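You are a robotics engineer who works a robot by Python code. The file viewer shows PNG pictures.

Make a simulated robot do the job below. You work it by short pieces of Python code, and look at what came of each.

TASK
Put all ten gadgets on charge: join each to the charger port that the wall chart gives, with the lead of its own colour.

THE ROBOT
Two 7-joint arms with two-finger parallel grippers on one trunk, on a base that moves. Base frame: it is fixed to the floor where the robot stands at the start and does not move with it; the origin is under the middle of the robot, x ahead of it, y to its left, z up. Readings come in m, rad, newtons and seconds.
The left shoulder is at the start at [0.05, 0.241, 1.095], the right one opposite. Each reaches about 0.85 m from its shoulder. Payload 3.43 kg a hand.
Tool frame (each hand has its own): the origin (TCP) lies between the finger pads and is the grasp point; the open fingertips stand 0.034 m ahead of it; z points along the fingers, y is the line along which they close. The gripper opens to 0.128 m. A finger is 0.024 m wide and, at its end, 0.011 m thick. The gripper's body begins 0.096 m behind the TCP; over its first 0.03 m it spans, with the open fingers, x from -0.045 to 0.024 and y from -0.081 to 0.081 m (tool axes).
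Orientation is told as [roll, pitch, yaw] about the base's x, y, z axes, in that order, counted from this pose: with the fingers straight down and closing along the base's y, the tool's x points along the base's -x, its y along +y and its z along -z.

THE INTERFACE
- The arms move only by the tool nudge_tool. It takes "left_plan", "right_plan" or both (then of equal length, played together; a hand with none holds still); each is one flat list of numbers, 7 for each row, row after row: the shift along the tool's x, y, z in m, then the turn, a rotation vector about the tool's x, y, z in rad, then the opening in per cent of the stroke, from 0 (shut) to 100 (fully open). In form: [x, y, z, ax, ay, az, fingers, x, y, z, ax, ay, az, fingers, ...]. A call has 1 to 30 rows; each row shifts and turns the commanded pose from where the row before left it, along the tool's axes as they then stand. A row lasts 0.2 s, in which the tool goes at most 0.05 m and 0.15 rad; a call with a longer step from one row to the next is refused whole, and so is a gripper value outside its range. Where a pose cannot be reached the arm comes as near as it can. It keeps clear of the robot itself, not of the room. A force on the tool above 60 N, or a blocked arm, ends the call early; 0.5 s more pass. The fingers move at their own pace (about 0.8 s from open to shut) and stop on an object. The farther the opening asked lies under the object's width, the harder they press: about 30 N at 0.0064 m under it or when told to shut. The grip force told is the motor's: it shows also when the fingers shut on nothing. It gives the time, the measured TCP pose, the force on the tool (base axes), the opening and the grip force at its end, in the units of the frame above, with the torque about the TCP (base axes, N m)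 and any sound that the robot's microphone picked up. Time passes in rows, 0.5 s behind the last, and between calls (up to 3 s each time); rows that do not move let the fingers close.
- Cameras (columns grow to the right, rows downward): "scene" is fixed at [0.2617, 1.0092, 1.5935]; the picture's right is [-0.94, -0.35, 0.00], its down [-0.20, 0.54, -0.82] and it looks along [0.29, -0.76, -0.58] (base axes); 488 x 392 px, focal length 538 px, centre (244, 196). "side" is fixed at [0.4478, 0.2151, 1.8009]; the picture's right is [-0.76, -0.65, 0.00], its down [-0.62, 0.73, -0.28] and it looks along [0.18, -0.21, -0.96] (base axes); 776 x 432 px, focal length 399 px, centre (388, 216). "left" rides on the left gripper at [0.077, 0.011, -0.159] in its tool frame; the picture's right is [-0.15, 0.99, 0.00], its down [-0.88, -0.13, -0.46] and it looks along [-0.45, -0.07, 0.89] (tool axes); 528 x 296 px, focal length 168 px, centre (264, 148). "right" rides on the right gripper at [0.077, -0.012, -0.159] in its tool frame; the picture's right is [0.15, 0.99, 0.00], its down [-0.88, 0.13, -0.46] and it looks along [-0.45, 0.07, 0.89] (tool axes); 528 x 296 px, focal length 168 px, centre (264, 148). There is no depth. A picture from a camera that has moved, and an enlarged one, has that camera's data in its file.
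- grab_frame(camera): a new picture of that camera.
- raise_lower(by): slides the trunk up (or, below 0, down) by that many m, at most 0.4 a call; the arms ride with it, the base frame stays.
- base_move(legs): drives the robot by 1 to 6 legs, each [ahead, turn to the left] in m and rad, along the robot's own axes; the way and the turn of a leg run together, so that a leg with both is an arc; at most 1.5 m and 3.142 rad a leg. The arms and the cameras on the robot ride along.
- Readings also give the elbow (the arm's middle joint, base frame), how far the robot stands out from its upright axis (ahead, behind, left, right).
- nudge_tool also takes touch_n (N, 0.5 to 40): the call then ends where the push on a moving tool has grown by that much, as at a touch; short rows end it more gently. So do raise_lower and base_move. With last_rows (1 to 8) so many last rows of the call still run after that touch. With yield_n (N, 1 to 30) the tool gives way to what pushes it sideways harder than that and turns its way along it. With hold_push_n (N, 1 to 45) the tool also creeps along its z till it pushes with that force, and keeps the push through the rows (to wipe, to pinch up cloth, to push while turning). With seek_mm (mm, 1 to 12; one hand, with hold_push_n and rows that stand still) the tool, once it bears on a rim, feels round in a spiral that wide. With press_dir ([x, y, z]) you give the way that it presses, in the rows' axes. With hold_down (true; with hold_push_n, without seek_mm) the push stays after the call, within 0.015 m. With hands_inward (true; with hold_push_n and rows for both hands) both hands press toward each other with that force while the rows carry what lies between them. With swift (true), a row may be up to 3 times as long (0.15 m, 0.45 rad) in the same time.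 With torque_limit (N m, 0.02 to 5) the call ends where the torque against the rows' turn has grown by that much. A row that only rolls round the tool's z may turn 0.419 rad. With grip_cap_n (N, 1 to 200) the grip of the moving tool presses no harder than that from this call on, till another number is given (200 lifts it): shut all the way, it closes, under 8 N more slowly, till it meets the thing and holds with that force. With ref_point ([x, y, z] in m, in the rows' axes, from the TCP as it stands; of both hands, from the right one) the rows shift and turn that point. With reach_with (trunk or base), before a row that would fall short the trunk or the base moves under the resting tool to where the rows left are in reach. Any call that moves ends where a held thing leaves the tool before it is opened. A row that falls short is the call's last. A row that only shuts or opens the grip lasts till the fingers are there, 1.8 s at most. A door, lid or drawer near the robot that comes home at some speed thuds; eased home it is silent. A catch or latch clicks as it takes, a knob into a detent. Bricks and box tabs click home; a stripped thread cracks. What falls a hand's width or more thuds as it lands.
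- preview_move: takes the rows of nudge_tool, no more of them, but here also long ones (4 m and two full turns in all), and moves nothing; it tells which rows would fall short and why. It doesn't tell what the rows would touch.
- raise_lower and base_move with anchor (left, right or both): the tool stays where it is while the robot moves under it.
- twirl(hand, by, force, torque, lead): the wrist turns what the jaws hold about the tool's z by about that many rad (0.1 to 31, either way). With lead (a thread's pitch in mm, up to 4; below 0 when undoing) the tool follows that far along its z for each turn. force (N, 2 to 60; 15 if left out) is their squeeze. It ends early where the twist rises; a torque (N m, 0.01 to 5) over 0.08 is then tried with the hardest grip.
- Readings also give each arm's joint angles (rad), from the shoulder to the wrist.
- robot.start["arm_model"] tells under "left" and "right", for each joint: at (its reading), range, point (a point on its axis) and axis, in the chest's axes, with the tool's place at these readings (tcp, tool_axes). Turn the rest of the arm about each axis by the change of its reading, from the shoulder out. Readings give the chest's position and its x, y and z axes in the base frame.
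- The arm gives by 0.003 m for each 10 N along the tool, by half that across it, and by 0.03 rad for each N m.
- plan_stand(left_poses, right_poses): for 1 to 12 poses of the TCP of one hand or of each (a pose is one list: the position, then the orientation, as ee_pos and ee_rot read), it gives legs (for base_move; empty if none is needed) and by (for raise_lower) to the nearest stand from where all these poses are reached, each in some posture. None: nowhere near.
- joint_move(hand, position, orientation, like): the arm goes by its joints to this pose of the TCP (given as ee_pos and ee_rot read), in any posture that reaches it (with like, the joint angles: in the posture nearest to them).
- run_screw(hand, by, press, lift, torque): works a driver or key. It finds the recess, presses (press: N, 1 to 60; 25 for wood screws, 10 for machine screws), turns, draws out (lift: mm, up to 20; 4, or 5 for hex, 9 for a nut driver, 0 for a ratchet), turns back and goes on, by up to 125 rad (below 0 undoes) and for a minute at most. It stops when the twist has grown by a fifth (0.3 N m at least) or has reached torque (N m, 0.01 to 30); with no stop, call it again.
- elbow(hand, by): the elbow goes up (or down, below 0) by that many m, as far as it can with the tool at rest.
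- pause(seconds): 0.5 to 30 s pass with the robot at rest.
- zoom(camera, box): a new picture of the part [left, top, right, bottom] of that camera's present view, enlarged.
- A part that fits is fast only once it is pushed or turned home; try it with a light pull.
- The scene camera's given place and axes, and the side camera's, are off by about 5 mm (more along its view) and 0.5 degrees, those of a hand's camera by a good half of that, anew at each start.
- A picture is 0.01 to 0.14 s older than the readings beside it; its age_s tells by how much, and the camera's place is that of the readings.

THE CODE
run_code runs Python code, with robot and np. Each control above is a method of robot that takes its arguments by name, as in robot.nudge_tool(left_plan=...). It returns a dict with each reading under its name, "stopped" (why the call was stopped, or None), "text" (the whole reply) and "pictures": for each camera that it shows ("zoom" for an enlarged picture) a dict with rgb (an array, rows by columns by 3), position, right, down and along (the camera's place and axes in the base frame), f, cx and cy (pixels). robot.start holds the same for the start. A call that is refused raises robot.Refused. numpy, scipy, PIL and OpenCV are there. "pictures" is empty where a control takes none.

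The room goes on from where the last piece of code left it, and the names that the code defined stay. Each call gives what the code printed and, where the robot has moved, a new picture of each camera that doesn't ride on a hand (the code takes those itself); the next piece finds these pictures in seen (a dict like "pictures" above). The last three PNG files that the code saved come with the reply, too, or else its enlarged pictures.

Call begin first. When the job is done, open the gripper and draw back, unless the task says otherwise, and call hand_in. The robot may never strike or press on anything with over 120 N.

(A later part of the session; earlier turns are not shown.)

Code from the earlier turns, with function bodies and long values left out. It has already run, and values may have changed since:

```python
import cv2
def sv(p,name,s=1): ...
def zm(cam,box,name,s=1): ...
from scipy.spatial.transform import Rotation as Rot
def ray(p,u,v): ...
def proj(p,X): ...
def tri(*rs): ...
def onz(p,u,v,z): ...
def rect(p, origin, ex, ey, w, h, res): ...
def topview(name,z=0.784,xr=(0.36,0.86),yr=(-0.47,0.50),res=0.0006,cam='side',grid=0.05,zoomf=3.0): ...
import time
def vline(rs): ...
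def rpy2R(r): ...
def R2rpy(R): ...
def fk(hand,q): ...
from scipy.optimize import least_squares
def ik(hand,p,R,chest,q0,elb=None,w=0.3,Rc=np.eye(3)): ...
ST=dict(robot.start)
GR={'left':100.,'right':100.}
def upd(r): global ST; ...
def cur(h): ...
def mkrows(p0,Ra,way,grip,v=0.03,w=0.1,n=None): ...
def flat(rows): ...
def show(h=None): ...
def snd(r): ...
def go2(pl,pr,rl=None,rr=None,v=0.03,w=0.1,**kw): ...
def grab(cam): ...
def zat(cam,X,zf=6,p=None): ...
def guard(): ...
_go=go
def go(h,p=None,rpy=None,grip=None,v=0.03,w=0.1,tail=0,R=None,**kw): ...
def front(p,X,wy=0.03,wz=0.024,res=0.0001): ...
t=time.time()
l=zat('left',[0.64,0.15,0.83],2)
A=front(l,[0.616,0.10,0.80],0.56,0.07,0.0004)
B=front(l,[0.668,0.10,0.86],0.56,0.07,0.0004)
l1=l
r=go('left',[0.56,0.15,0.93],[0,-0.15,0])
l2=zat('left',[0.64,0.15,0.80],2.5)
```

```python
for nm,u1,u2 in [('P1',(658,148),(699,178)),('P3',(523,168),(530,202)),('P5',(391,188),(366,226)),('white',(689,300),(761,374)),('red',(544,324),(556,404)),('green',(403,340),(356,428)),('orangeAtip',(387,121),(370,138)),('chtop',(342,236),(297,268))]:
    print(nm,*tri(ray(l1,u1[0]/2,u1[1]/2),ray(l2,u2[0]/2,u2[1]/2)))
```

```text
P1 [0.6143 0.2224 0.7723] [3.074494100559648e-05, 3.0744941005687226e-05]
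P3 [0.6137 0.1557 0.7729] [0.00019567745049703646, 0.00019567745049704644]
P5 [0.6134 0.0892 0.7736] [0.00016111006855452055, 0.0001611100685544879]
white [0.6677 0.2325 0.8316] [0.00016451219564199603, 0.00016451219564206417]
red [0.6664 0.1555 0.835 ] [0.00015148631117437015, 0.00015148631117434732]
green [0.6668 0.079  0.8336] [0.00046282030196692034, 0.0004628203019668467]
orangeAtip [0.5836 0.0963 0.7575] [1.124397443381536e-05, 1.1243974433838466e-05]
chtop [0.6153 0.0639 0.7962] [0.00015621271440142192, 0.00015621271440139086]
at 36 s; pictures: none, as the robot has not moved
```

```python
PORT={}
for i in range(5): PORT['P%d'%(i+1)]=np.array([0.614,0.2224-0.0333*i,0.773])
for i in range(5): PORT['P%d'%(i+6)]=np.array([0.614,-0.162-0.0333*i,0.773])
for i,(n,z) in enumerate([('blue',.827),('white',.8316),('red',.835),('green',.8336),('black',.834),('yellow',.827),('pink',.835),('purple',.83),('orange',.835),('grey',.833)]): PORT[n]=np.array([0.667,0.3093-0.0768*i,z])
KIND={k:'C' for k in PORT}
for k in ['P2','P4','P5','P7','P9','P10']:KIND[k]='A'
KIND['red']=KIND['pink']='B'
DIM={'C':(0.0092,0.0036),'A':(0.013,0.0055),'B':(0.0062,0.0062)}
def tmpl(kind,res=0.0001):
    w,h=DIM[kind];n=int(w/res/2)+9;m=int(h/res/2)+9
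    yy,xx=np.mgrid[-m:m+1,-n:n+1]*res
    d=np.hypot(xx,yy)-w/2 if kind=='B' else np.maximum(abs(xx)-w/2,abs(yy)-h/2)
    inn=((d<-0.0001)&(d>-0.001)).astype(np.float32);out=((d>0.0001)&(d<0.0006)).astype(np.float32)
    return out/out.sum()-inn/inn.sum()
def findport(p,name,X=None,sr=0.005,res=0.0001):
    X=PORT[name] if X is None else X
    wy,wz=0.03,0.022
    im=front(p,X,wy,wz,res);g=np.log(im.astype(np.float32).min(2)+15)
    s=cv2.filter2D(g,-1,tmpl(KIND[name],res));s=cv2.GaussianBlur(s,(0,0),1.0)
    h,w=g.shape;cy,cx=wz/2/res,wy/2/res;k=int(sr/res)
    sub=s[int(cy)-k:int(cy)+k+1,int(cx)-k:int(cx)+k+1];j,i=np.unravel_index(sub.argmax(),sub.shape);j+=int(cy)-k;i+=int(cx)-k
    Y=np.array([X[0],X[1]+wy/2-i*res,X[2]+wz/2-j*res])
    v=im.copy();a,b=DIM[KIND[name]];cv2.rectangle(v,(int(i-a/2/res),int(j-b/2/res)),(int(i+a/2/res),int(j+b/2/res)),(0,255,0),1)
    cv2.putText(v,'%s %.2f'%(name,s[j,i]),(3,14),0,0.5,(255,255,0),1)
    return Y,float(s[j,i]),v
def tile(ims,nc):
    ims=list(ims)
    while len(ims)%nc: ims.append(np.zeros_like(ims[0]))
    return np.vstack([np.hstack(ims[i:i+nc]) for i in range(0,len(ims),nc)])
OBS=[]
def observe(h,names,sr=0.005):
    p0=grab(h);out=[]
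    for n in names:
        p=zat(h,PORT[n],6,p0);Y,s,v=findport(p,n,sr=sr)
        OBS.append(dict(h=h,n=n,Y=Y,s=s,cam={k:np.array(p0[k]) for k in ('position','right','down','along')},tcp=cur(h),p=p));out.append(v)
    return out
N1=['P1','P2','P3','P4','P5','white','red','green']
V=observe('left',N1)
go('left',[0.52,0.15,0.86],[0,-0.6,0]);V+=observe('left',N1)
sv(tile(V,4),'a.png')
for o in OBS: print(o['n'],o['Y'],round(o['s'],2))
```

```text
P1 [0.614  0.2224 0.7728] 0.92
P2 [0.614  0.189  0.7727] 1.06
P3 [0.614  0.1556 0.7726] 1.0
P4 [0.614  0.1221 0.7725] 1.0
P5 [0.614  0.0887 0.7724] 1.0
white [0.667  0.2321 0.8329] 0.55
red [0.667  0.1554 0.8346] 0.57
green [0.667  0.0787 0.8334] 0.7
P1 [0.614  0.2235 0.7708] 0.83
P2 [0.614  0.19   0.7708] 0.95
P3 [0.614  0.1566 0.7708] 1.02
P4 [0.614  0.1231 0.7708] 1.0
P5 [0.614  0.0896 0.7708] 1.03
white [0.667  0.2334 0.8309] 0.91
red [0.667  0.1566 0.8329] 0.97
green [0.667  0.0799 0.8318] 1.22
at 38 s; pictures: scene, side, a.png
```

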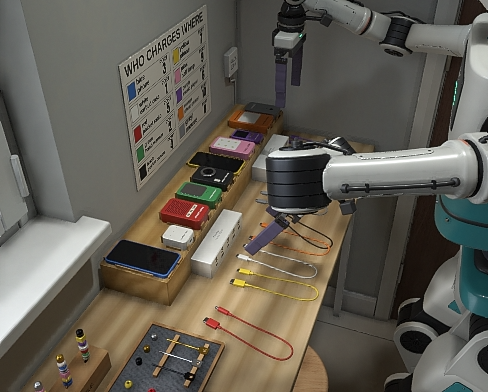

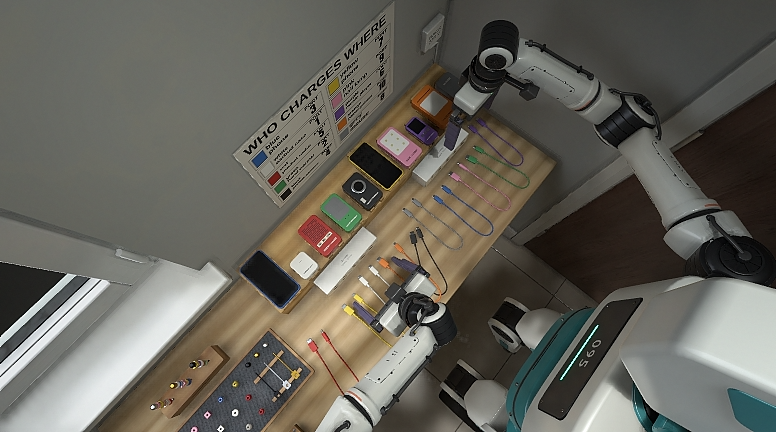

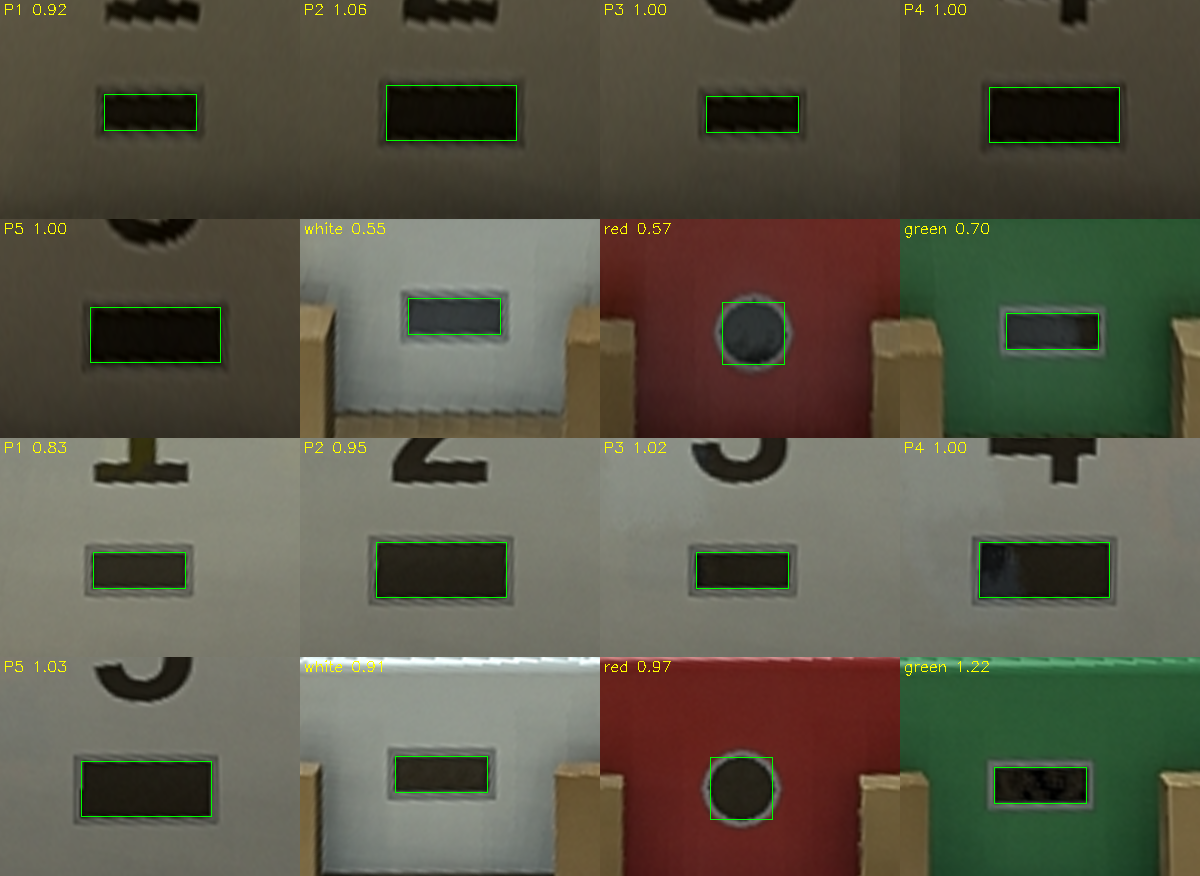

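```python
V=[]
for p,rpy,names in [([0.55,0.15,0.86],[0,0,0],N1),
                    ([0.53,0.22,0.87],[0,-0.3,-0.5],N1),
                    ([0.53,0.10,0.87],[0,-0.3,0.5],N1),
                    ([0.53,0.13,0.87],[-0.35,-0.3,0],N1),
                    ([0.53,0.20,0.87],[0.35,-0.3,0],N1),
                    ([0.55,0.28,0.86],[0,-0.3,0],['P1','P2','P3','blue','white'])]:
    go('left',p,rpy);V+=observe('left',names)
sv(tile(V,8),'a.png',0.66)
def camtool(o):
    p,R=o['tcp'];c=o['cam'];Rc=np.array([c['right'],c['down'],c['along']]).T
    return R.T@(c['position']-p),R.T@Rc
last=None
for o in OBS:
    if last is None or not np.allclose(o['tcp'][0],last):
        t_,Rt=camtool(o);print(t_,Rot.from_matrix(Rt).as_rotvec());last=o['tcp'][0]
```

```text
[ 0.0786  0.0128 -0.1584] [-0.3481 -0.4073  1.6829]
[ 0.0797  0.012  -0.1589] [-0.3511 -0.4077  1.6809]
[ 0.0765  0.0142 -0.1574] [-0.3529 -0.4055  1.6815]
[ 0.0785  0.0125 -0.16  ] [-0.3494 -0.4065  1.682 ]
[ 0.0769  0.0116 -0.1584] [-0.3468 -0.4058  1.6816]
[ 0.0775  0.014  -0.1584] [-0.3476 -0.4038  1.6807]
[ 0.0767  0.0132 -0.157 ] [-0.3491 -0.4048  1.6823]
[ 0.0775  0.013  -0.1574] [-0.3504 -0.4055  1.681 ]
at 49 s; pictures: scene, side, a.png
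```

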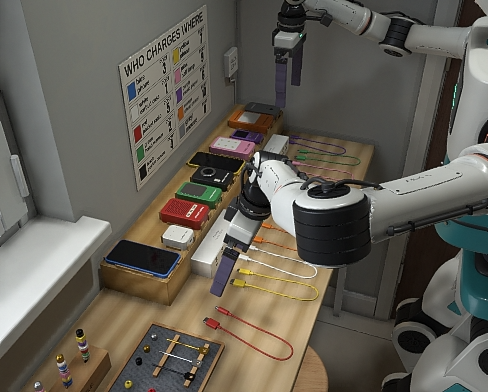

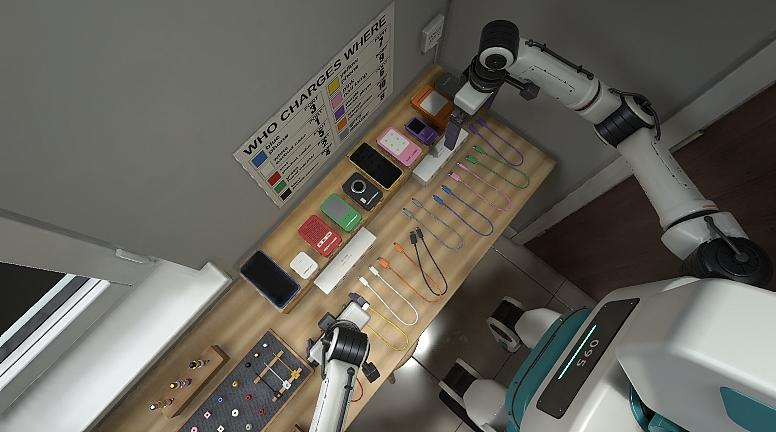

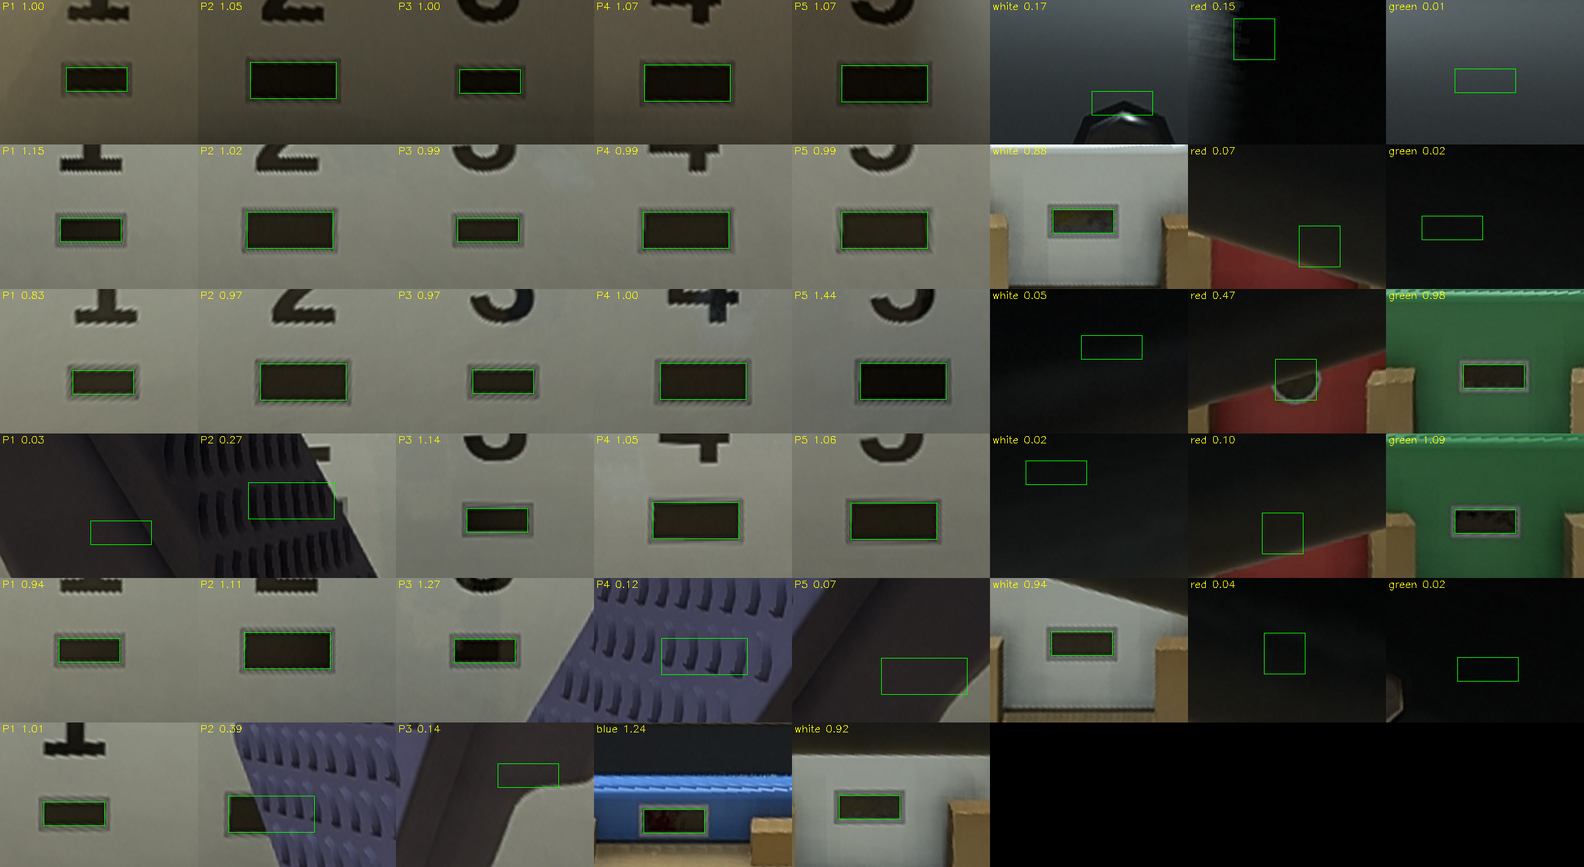

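```python
def Rcam(c):
    M=np.array([c['right'],c['down'],c['along']]).T;u,s,vt=np.linalg.svd(M);return u@vt
def ba(obs,hands,verbose=True):
    names=sorted({o['n'] for o in obs});ni={n:i for i,n in enumerate(names)}
    D=[(o,Rcam(o['cam']),np.array(o['cam']['position'])) for o in obs]
    def res(x):
        e=[];nh=len(hands)
        for o,Rc,pc in D:
            k=hands.index(o['h']);dt=x[6*k:6*k+3];dr=x[6*k+3:6*k+6]
            d=Rc.T@(o['Y']-pc);d/=np.linalg.norm(d)
            dw=Rc@Rot.from_rotvec(dr).apply(d);ow=pc+Rc@dt
            X=x[6*nh+3*ni[o['n']]:6*nh+3*ni[o['n']]+3]
            e.append(np.cross(X-ow,dw)*1000)
        pri=[x[:6*nh]*np.tile([30,30,30,15,15,15],nh)]+[(x[6*nh+3*i:6*nh+3*i+1]-PORT[n][0])*20 for n,i in ni.items()]
        return np.concatenate(e+pri)
    x0=np.concatenate([np.zeros(6*len(hands))]+[PORT[n] for n in names])
    s=least_squares(res,x0,loss='soft_l1',f_scale=0.3)
    e=np.linalg.norm(res(s.x)[:3*len(obs)].reshape(-1,3),axis=1)
    cal={h:(s.x[6*k:6*k+3],s.x[6*k+3:6*k+6]) for k,h in enumerate(hands)}
    P={n:s.x[6*len(hands)+3*i:6*len(hands)+3*i+3] for n,i in ni.items()}
    if verbose:
        print(cal,'rms mm',np.sqrt((e**2).mean()),'max',e.max())
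        for n in names: print(n,P[n],sum(o['n']==n for o in obs))
    return cal,P,e
good=[o for o in OBS if o['s']>0.52]
CAL,PP,e=ba(good,['left']);print(np.round(e,2))
```

```text
{'left': (array([-0.008 , -0.0016, -0.0042]), array([-0.0062,  0.0199, -0.0027]))} rms mm 0.6281784594036655 max 1.54530508041884
P1 [0.615  0.2229 0.7692] 7
P2 [0.6152 0.1885 0.7693] 6
P3 [0.6155 0.1544 0.7692] 7
P4 [0.6158 0.1202 0.7688] 6
P5 [0.6161 0.0862 0.7687] 6
blue [0.667  0.3107 0.8241] 1
green [0.6707 0.0758 0.8307] 4
red [0.6691 0.1546 0.833 ] 2
white [0.6687 0.2329 0.8311] 5
[0.06 0.09 0.08 0.08 0.11 0.36 0.52 0.45 0.4  0.42 0.36 0.47 0.49 1.12 0.78 1.26 0.46 0.25 0.19 0.37 0.55 0.77 0.6  0.38 0.11 0.1  0.45 0.05 0.25 0.51 0.57
 0.79 0.37 0.16 0.09 0.08 0.22 1.55 1.29 1.22 1.31 0.38 0.   1.16]
at 49 s; pictures: none, as the robot has not moved
```

```python
def chk(r,h='left'):
    c=r['pictures'][h];out=[np.array(c['position'])]
    if h+'_ee_pos' in r:
        p,R=np.array(r[h+'_ee_pos']),rpy2R(r[h+'_ee_rot']);out+=[p,R.T@(np.array(c['position'])-p),Rot.from_matrix(R.T@Rcam(c)).as_rotvec()]
    print(*out)
g=robot.grab_frame(camera='left');print(g.keys(),g['text'])
chk(g)
for i in range(3):
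    upd(robot.pause(seconds=0.5));print(ST['left_ee_pos'],ST['left_ee_rot'],ST['left_joint angles'],ST['chest position']);chk(robot.grab_frame(camera='left'))
go('left',[0.55,0.22,0.86],[0,-0.3,0])
for i in range(8):
    upd(robot.nudge_tool(left_plan=[0,0.0005,0,0,0,0,100]));g=grab('left');Y,s,v=findport(zat('left',PORT['P1'],6,g),'P1')
    print(np.array(ST['left_ee_pos']),np.array(ST['left_ee_rot']),g['position'],Y,proj(g,Y).round(2))
```

```text
dict_keys(['stopped', 'text', 'taken', 'pictures']) taken
[0.4286 0.2948 0.9862]
[0.5494, 0.2816, 0.8589] [0.003, -0.301, -0.003] [1.646, 0.857, -1.983, 1.922, 1.196, -1.093, 1.189] [0.06, 0.0546, 1.1811]
[0.429  0.2936 0.9869]
[0.5495, 0.2815, 0.859] [0.003, -0.301, -0.003] [1.646, 0.857, -1.983, 1.922, 1.196, -1.093, 1.189] [0.06, 0.0546, 1.1811]
[0.4291 0.2935 0.987 ]
[0.5494, 0.2814, 0.859] [0.003, -0.301, -0.003] [1.646, 0.857, -1.983, 1.922, 1.196, -1.093, 1.189] [0.06, 0.0546, 1.1811]
[0.4291 0.2934 0.9869]
[0.5497 0.2186 0.8607] [ 0.003 -0.301 -0.003] [0.4286 0.2317 0.989 ] [0.614  0.224  0.7707] [269.09 136.06]
[0.5501 0.2212 0.8604] [ 0.003 -0.301 -0.003] [0.4288 0.2328 0.9891] [0.614  0.2238 0.7719] [268.44 136.38]
[0.5501 0.2212 0.8604] [ 0.003 -0.301 -0.003] [0.4288 0.2328 0.9892] [0.614  0.2238 0.772 ] [268.45 136.37]
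[0.55   0.2214 0.8613] [ 0.003 -0.301 -0.003] [0.4279 0.2342 0.9882] [0.614  0.2244 0.7698] [267.85 136.57]
[0.5499 0.2214 0.8613] [ 0.003 -0.301 -0.003] [0.4279 0.2342 0.9882] [0.614  0.2245 0.7698] [267.94 136.58]
[0.5511 0.2214 0.8611] [ 0.003 -0.301 -0.005] [0.4303 0.236  0.9882] [0.614  0.2247 0.7722] [267.07 136.41]
[0.5512 0.2214 0.8611] [ 0.003 -0.301 -0.003] [0.4303 0.236  0.9883] [0.614  0.2248 0.7723] [267.11 136.41]
[0.5506 0.2228 0.8609] [ 0.003 -0.301 -0.003] [0.4296 0.237  0.9888] [0.614  0.2248 0.7717] [266.51 136.64]
at 55 s; pictures: scene, side, 181_zoom.png, 184_zoom.png, 187_zoom.png
```

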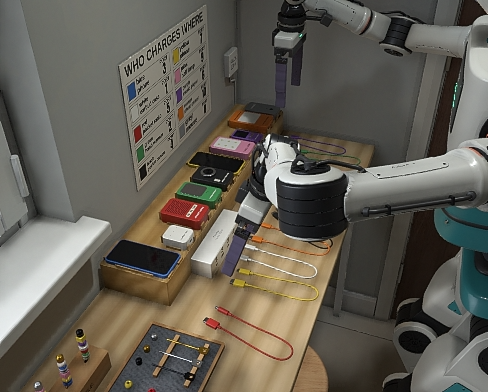

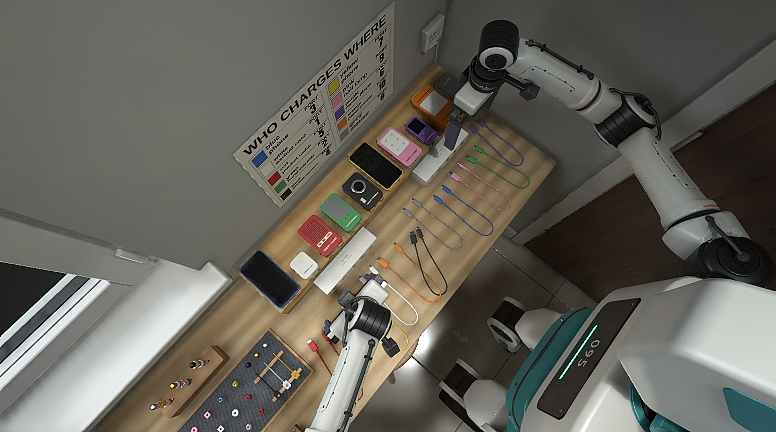

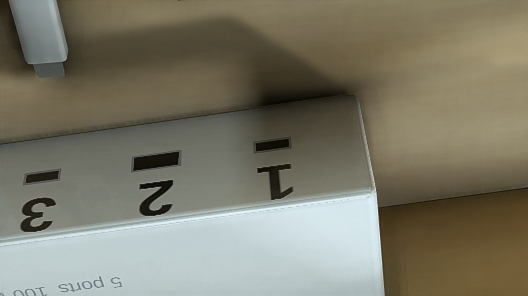

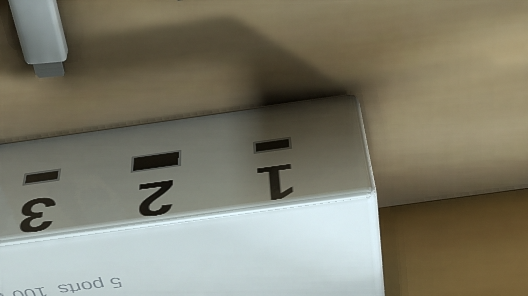

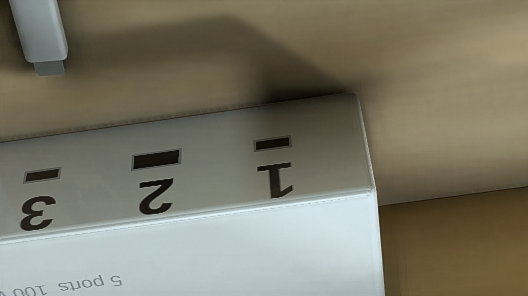

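```python
EST={};VAR={}
def reset(h):
    EST[h]=(np.array(ST[h+'_ee_pos']),rpy2R(ST[h+'_ee_rot']));VAR[h]=1.0
for h in ('left','right'):reset(h)
def cur(h): return EST[h][0].copy(),EST[h][1].copy()
def meas(h): return np.array(ST[h+'_ee_pos']),rpy2R(ST[h+'_ee_rot'])
def fuse(h,q=0.05):
    p,R=EST[h];pm,Rm=meas(h);rv=Rot.from_matrix(R.T@Rm).as_rotvec()
    if np.linalg.norm(pm-p)>0.005 or np.linalg.norm(rv)>0.025:
        print('  est off',h,pm-p,rv);k=0.7;VAR[h]=1.0
    else:
        VAR[h]+=q;k=VAR[h]/(VAR[h]+1);VAR[h]*=(1-k)
    EST[h]=(p+k*(pm-p),R@Rot.from_rotvec(k*rv).as_matrix())
def play(L=None,Rr=None,**kw):
    a={}
    if L is not None:a['left_plan']=flat(L)
    if Rr is not None:a['right_plan']=flat(Rr)
    r=upd(robot.nudge_tool(**a,**kw))
    special=r['stopped'] or any(k in kw for k in('yield_n','hold_push_n','seek_mm'))
    for h,rows in(('left',L),('right',Rr)):
        if rows is None: continue
        GR[h]=float(rows[-1][6])
        if special: reset(h);continue
        p,R=EST[h];d=0
        for w in rows:
            p=p+R@np.array(w[:3]);R=R@Rot.from_rotvec(w[3:6]).as_matrix();d+=np.linalg.norm(w[:3])
        EST[h]=(p,R)
        if d>0.0008: fuse(h,0.03+2*d)
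    return r
def _go(h,p=None,rpy=None,grip=None,v=0.03,w=0.1,tail=0,R=None,**kw):
    p0,Ra=cur(h)
    if grip is not None: GR[h]=float(grip)
    Rb=R if R is not None else (Ra if rpy is None else rpy2R(rpy))
    rows=mkrows(p0,Ra,[(p0 if p is None else p,Rb)],GR[h],v,w)+[[0]*6+[GR[h]]]*tail
    for i in range(0,len(rows),30):
        r=play(**{'L' if h=='left' else 'Rr':rows[i:i+30]},**kw)
        if r['stopped']: print('STOPPED',r['stopped']);break
    return r
def go2(pl,pr,rl=None,rr=None,v=0.03,w=0.1,**kw):
    L=cur('left');Rr=cur('right');pl=np.array(pl,float);pr=np.array(pr,float)
    Rl=L[1] if rl is None else rpy2R(rl);Rb=Rr[1] if rr is None else rpy2R(rr)
    k=max(1,int(np.ceil(np.linalg.norm(pr-Rr[0])/0.06)))
    for i in range(1,k+1):
        guard()
        if ST['right_elbow'][1]<-0.41: raise Exception('elbow')
        f=i/k;tl=(L[0]+(pl-L[0])*f,L[1]@Rot.from_rotvec(f*Rot.from_matrix(L[1].T@Rl).as_rotvec()).as_matrix());tr=(Rr[0]+(pr-Rr[0])*f,Rr[1]@Rot.from_rotvec(f*Rot.from_matrix(Rr[1].T@Rb).as_rotvec()).as_matrix())
        n=max(len(mkrows(*cur('left'),[tl],0,v,w)),len(mkrows(*cur('right'),[tr],0,v,w)))
        A=mkrows(*cur('left'),[tl],GR['left'],n=n);B=mkrows(*cur('right'),[tr],GR['right'],n=n)
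        for j in range(0,n,30):
            r=play(A[j:j+30],B[j:j+30],**kw)
            if r['stopped']: print('STOPPED',r['stopped']);return r
    return r
def guard():
    if ST['right_elbow'][1]<-0.36:
        r=upd(robot.elbow(hand='right',by=-0.08))
        if r['stopped']: reset('right')
        else: fuse('right',0.5)
    return ST['right_elbow'][1]>-0.40
def grip(h,g,**kw):
    r=play(**{'L' if h=='left' else 'Rr':[[0]*6+[g]]*2},**kw);return r
# nominal camera in tool frame
MOUNT={}
ts=[camtool(o) for o in OBS];MOUNT['left']=(np.mean([t[0] for t in ts],0),Rot.from_matrix([t[1] for t in ts]).mean().as_matrix())
def toolcam(p,h):
    t,R=MOUNT[h];q=dict(p);q['position']=t;q['right'],q['down'],q['along']=R.T;return q
def ztool(h,X,zf=6):
    base=dict(rgb=np.zeros((296,528,3)),f=168.3,cx=264.,cy=148.)
    return toolcam(zat(h,X,zf,toolcam(base,h)),h)
go('left',[0.52,0.27,0.90],[0,0,0])
FT=[]
for g_ in (100,20):
    grip('left',g_);w=ST['left_gripper_width']
    for sgn in(-1,1):
        p=ztool('left',[0,sgn*w/2,0.034]);im=cv2.resize(p['rgb'],None,fx=1.5,fy=1.5,interpolation=cv2.INTER_CUBIC)
        for x in(-0.012,0.012):
            u,v=proj(p,[x,sgn*w/2,0.034])*1.5;cv2.circle(im,(int(u),int(v)),3,(255,0,0),1)
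        FT.append((p,w,sgn,im))
sv(tile([f[3] for f in FT],2),'a.png');print([f[1] for f in FT])
```

```text
[0.1276, 0.1276, 0.0256, 0.0256]
at 58 s; pictures: scene, side, a.png
```

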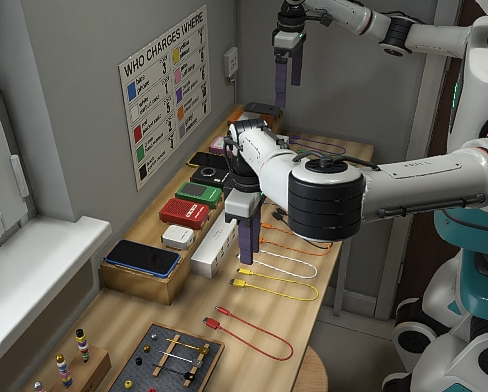

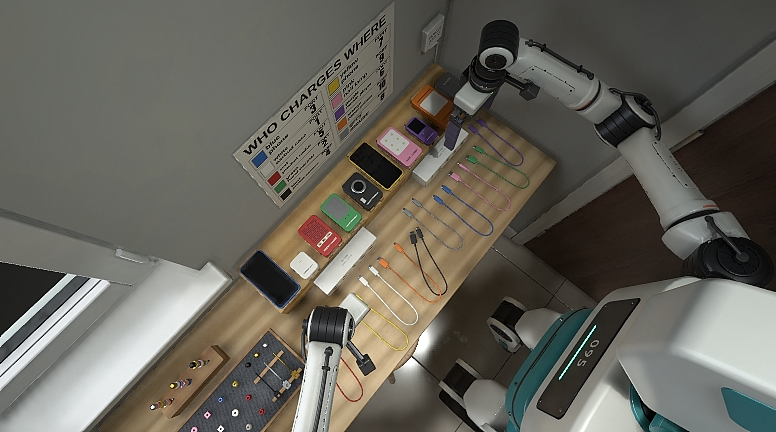

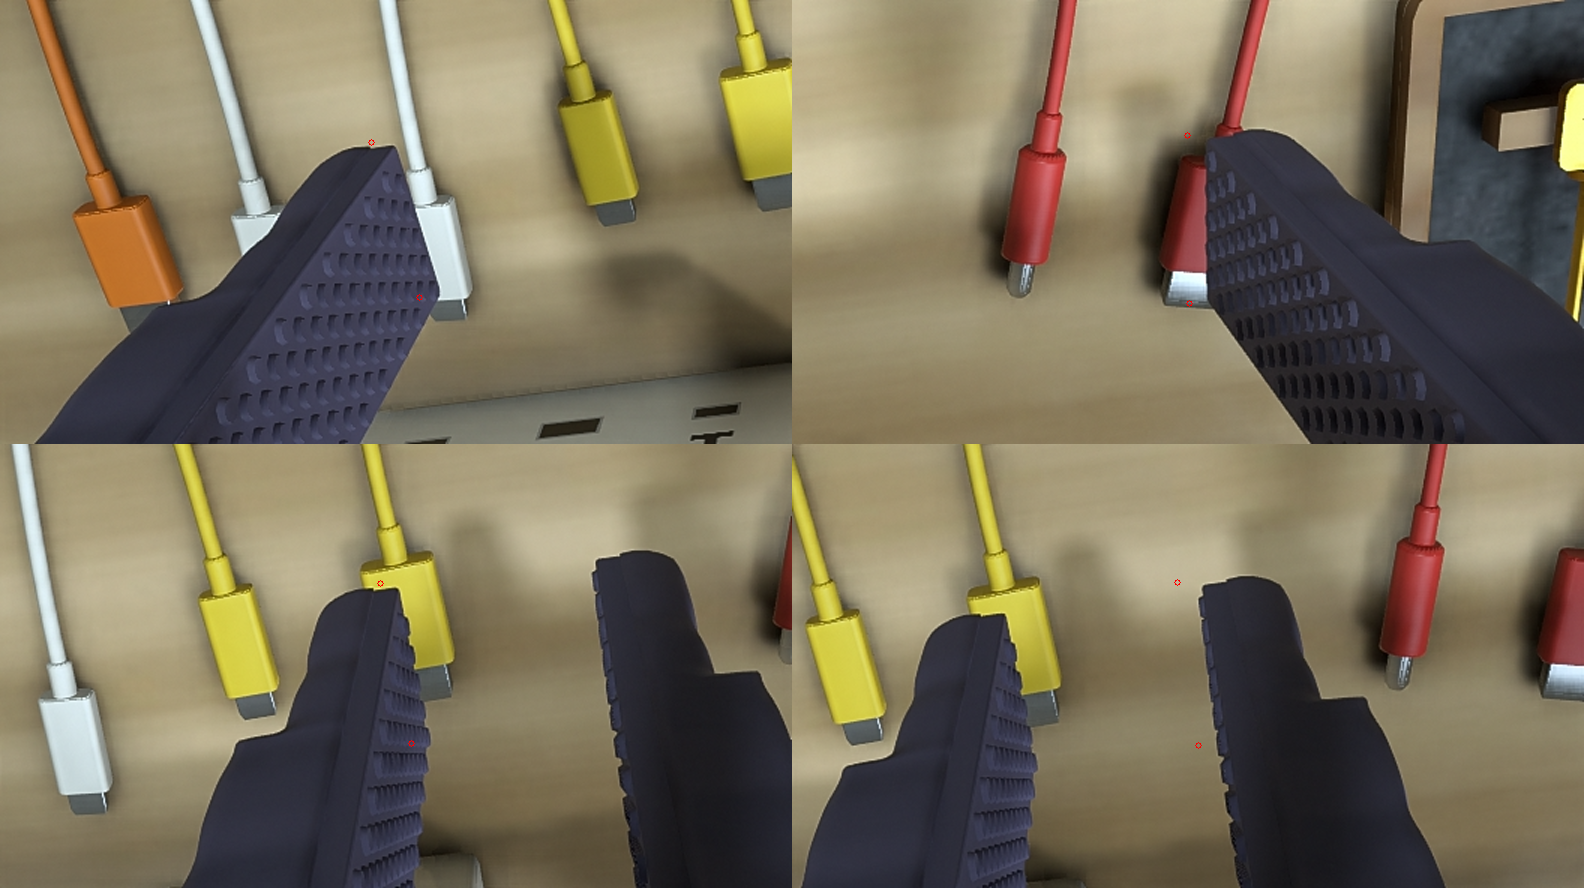

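```python
go('left',[0.48,0.40,0.92],[0,0,0],grip=100)
go('right',[0.56,-0.15,0.88],[0,-0.3,0]);show('right');print(ST['stands out'])
l=zat('right',[0.64,-0.2,0.80],2)
A=front(l,[0.614,-0.2,0.775],0.56,0.07,0.0004);B=front(l,[0.667,-0.2,0.835],0.56,0.07,0.0004)
sv(np.vstack([B,A]),'a.png')
sv(grab('right'),'b.png',2)
```

```text
right p [ 0.5597 -0.1512  0.8818] r [-0.001 -0.302  0.002] F [0.2, 0.1, -0.8] T [0.01, 0.03, 0.01] w 0.1276 gf 0.2 elb [ 0.2923 -0.3379  0.9825] q [ 0.68  0.56 -0.65  1.89  0.69 -1.82  0.74]
[0.522, 0.28, 0.589, 0.467]
at 65 s; pictures: scene, side, a.png, b.png
```

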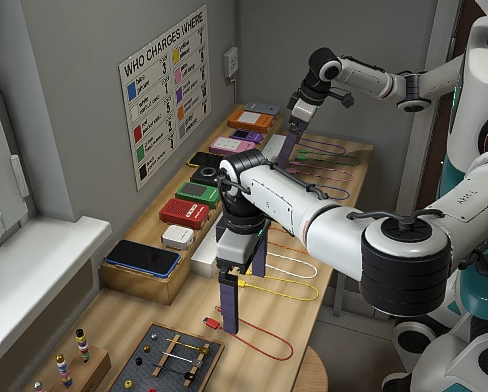

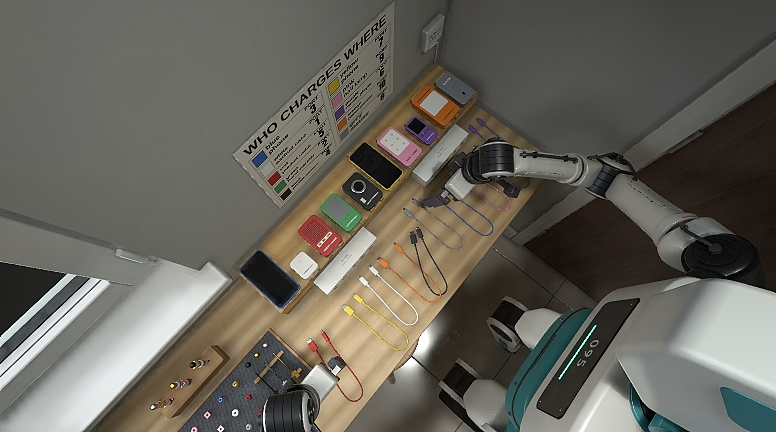

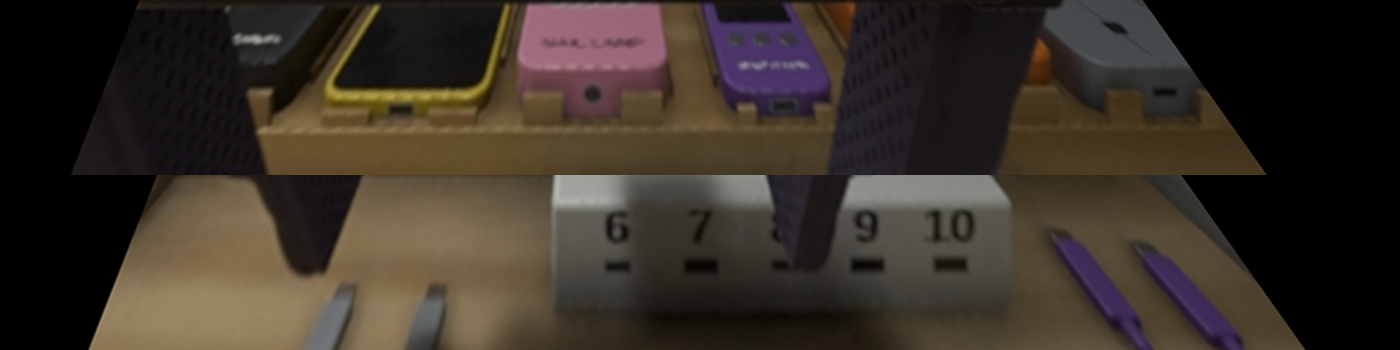

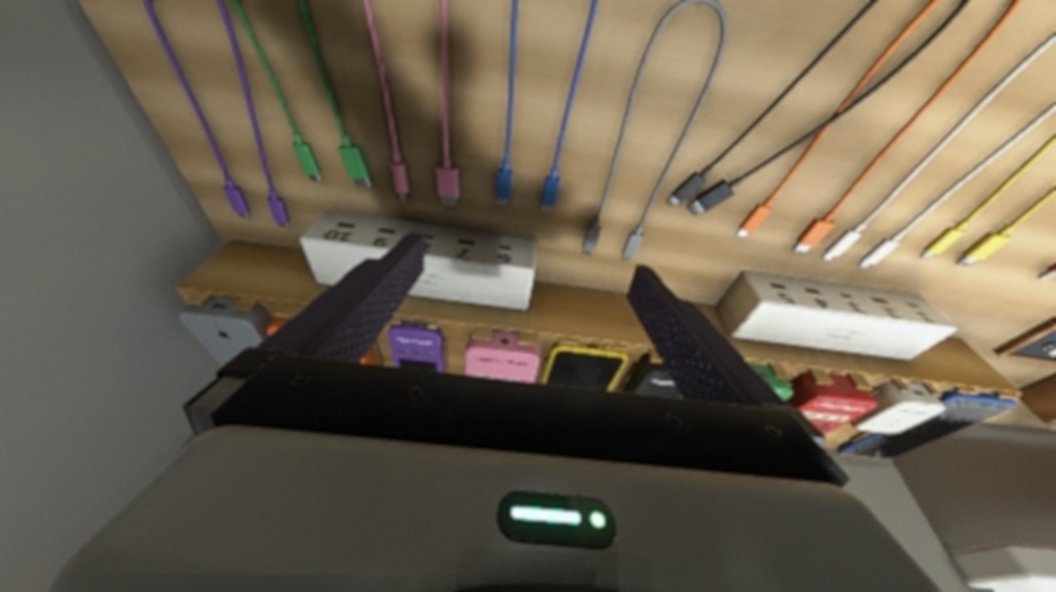

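```python
for i in range(5): PORT['P%d'%(i+6)]=np.array([0.614,-0.167-0.0333*i,0.773])
for n,y,z in [('black',-0.002,.833),('yellow',-0.08,.826),('pink',-.157,.8324),('purple',-.2336,.828),('orange',-.31,.833),('grey',-.386,.833)]: PORT[n]=np.array([0.667,y,z])
N2=['P6','P7','P8','P9','P10','yellow','pink','purple','orange','grey']
V=observe('right',N2)
for p,rpy,names in [([0.58,-0.23,0.86],[0,-0.45,0],N2),
                    ([0.58,-0.28,0.88],[0,-0.3,-0.3],N2),
                    ([0.56,-0.20,0.84],[0,0,0],N2[:5]),
                    ([0.56,-0.12,0.87],[0,-0.4,-0.4],N2),
                    ([0.56,-0.03,0.87],[0,-0.4,0.0],['green','black','yellow','P5','P6']),
                    ([0.56,0.0,0.87],[0,-0.4,0.5],N1+['black','yellow']),
                    ([0.54,0.10,0.87],[0,-0.4,0.0],N1+['black','yellow'])]:
    go('right',p,rpy);V+=observe('right',names);print(ST['right_elbow'],ST['stands out'][3])
sv(tile(V,10),'a.png',0.53)
```

```text
[0.2262, -0.2546, 0.9042] 0.366
[0.2721, -0.2562, 0.9274] 0.415
[0.2962, -0.2963, 0.962] 0.42
[0.2929, -0.2827, 0.9523] 0.403
[0.3115, -0.2516, 0.9575] 0.373
[0.3215, -0.2688, 0.9702] 0.391
[0.3265, -0.1485, 0.9651] 0.298
at 80 s; pictures: scene, side, a.png
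```

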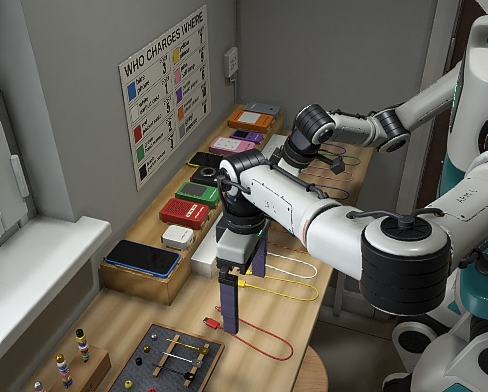

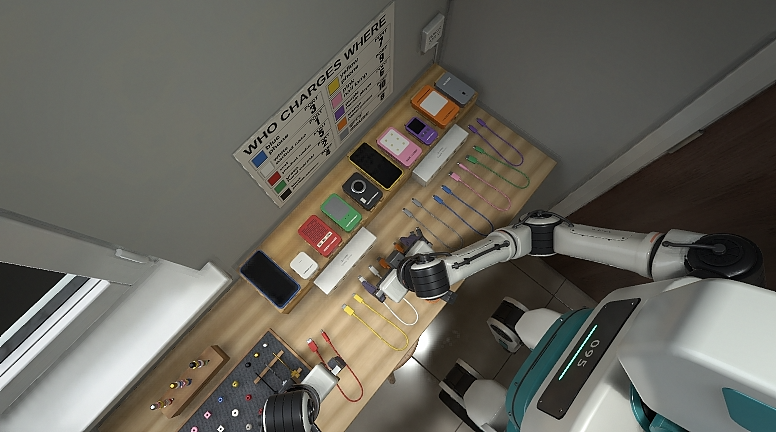

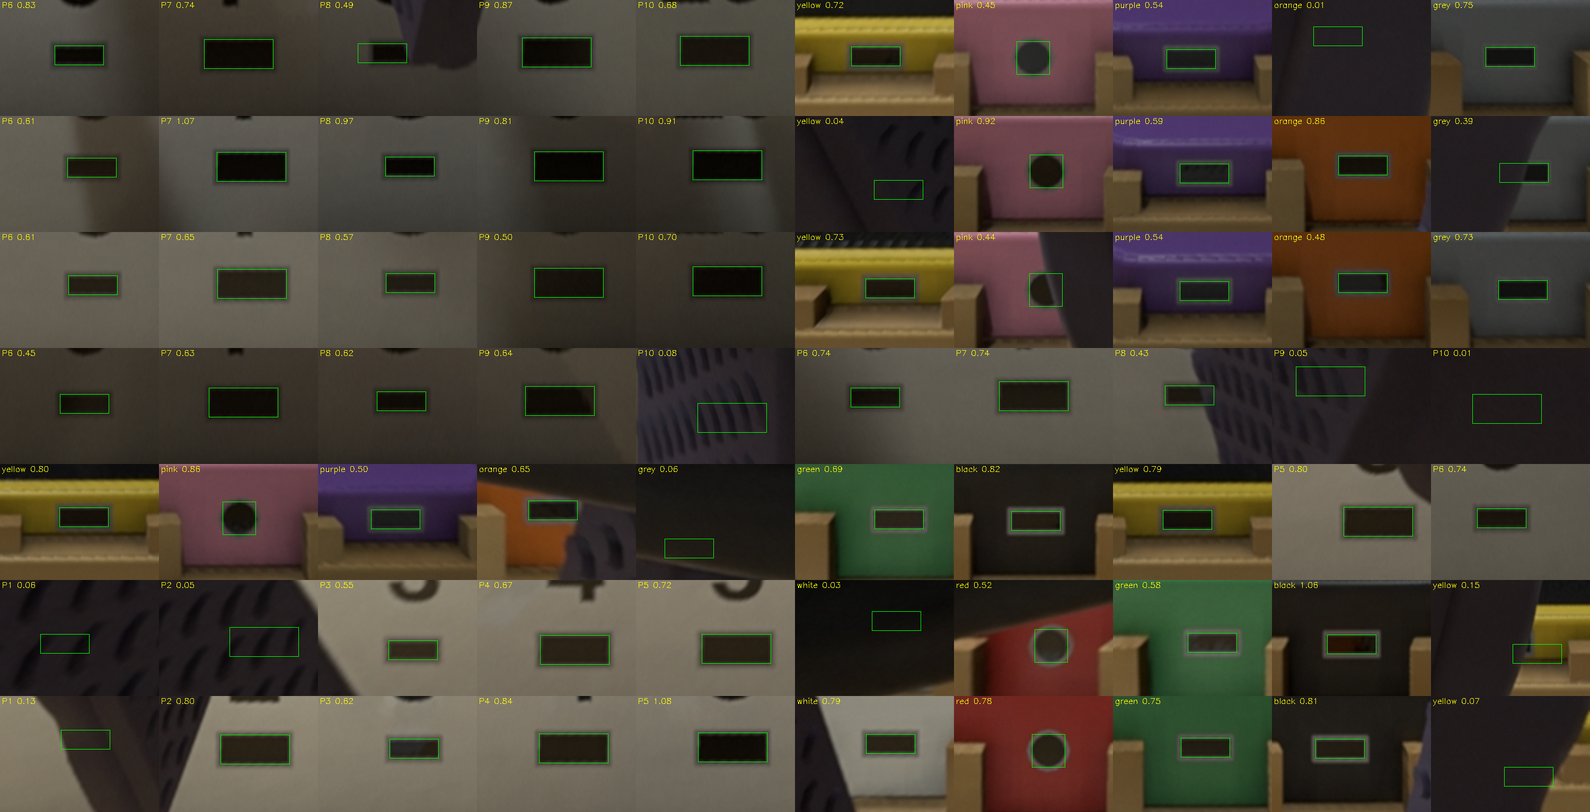

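```python
ts=[camtool(o) for o in OBS if o['h']=='right'];MOUNT['right']=(np.mean([t[0] for t in ts],0),Rot.from_matrix([t[1] for t in ts]).mean().as_matrix());print(MOUNT)
go('right',[0.52,0.0,0.90],[0,0,0])
FTR=[]
for g_ in (100,20):
    grip('right',g_);w=ST['right_gripper_width']
    for sgn in(-1,1):
        p=ztool('right',[0,sgn*w/2,0.034]);im=cv2.resize(p['rgb'],None,fx=1.5,fy=1.5,interpolation=cv2.INTER_CUBIC)
        im=(255*(im/255.)**0.6).astype(np.uint8)
        for x in(-0.012,0.012):
            u,v=proj(p,[x,sgn*w/2,0.034])*1.5;cv2.circle(im,(int(u),int(v)),3,(255,0,0),1)
        FTR.append((p,w,sgn,im))
sv(tile([f[3] for f in FTR],2),'a.png');print([f[1] for f in FTR])
```

```text
{'left': (array([ 0.0778,  0.0129, -0.1583]), array([[-0.1461, -0.8807, -0.4507],
       [ 0.9893, -0.1298, -0.0672],
       [ 0.0007, -0.4556,  0.8902]])), 'right': (array([ 0.0769, -0.0114, -0.1584]), array([[ 0.146 , -0.8802, -0.4517],
       [ 0.9893,  0.13  ,  0.0664],
       [ 0.0003, -0.4565,  0.8897]]))}
[0.1276, 0.1276, 0.0253, 0.0253]
at 85 s; pictures: scene, side, a.png
```

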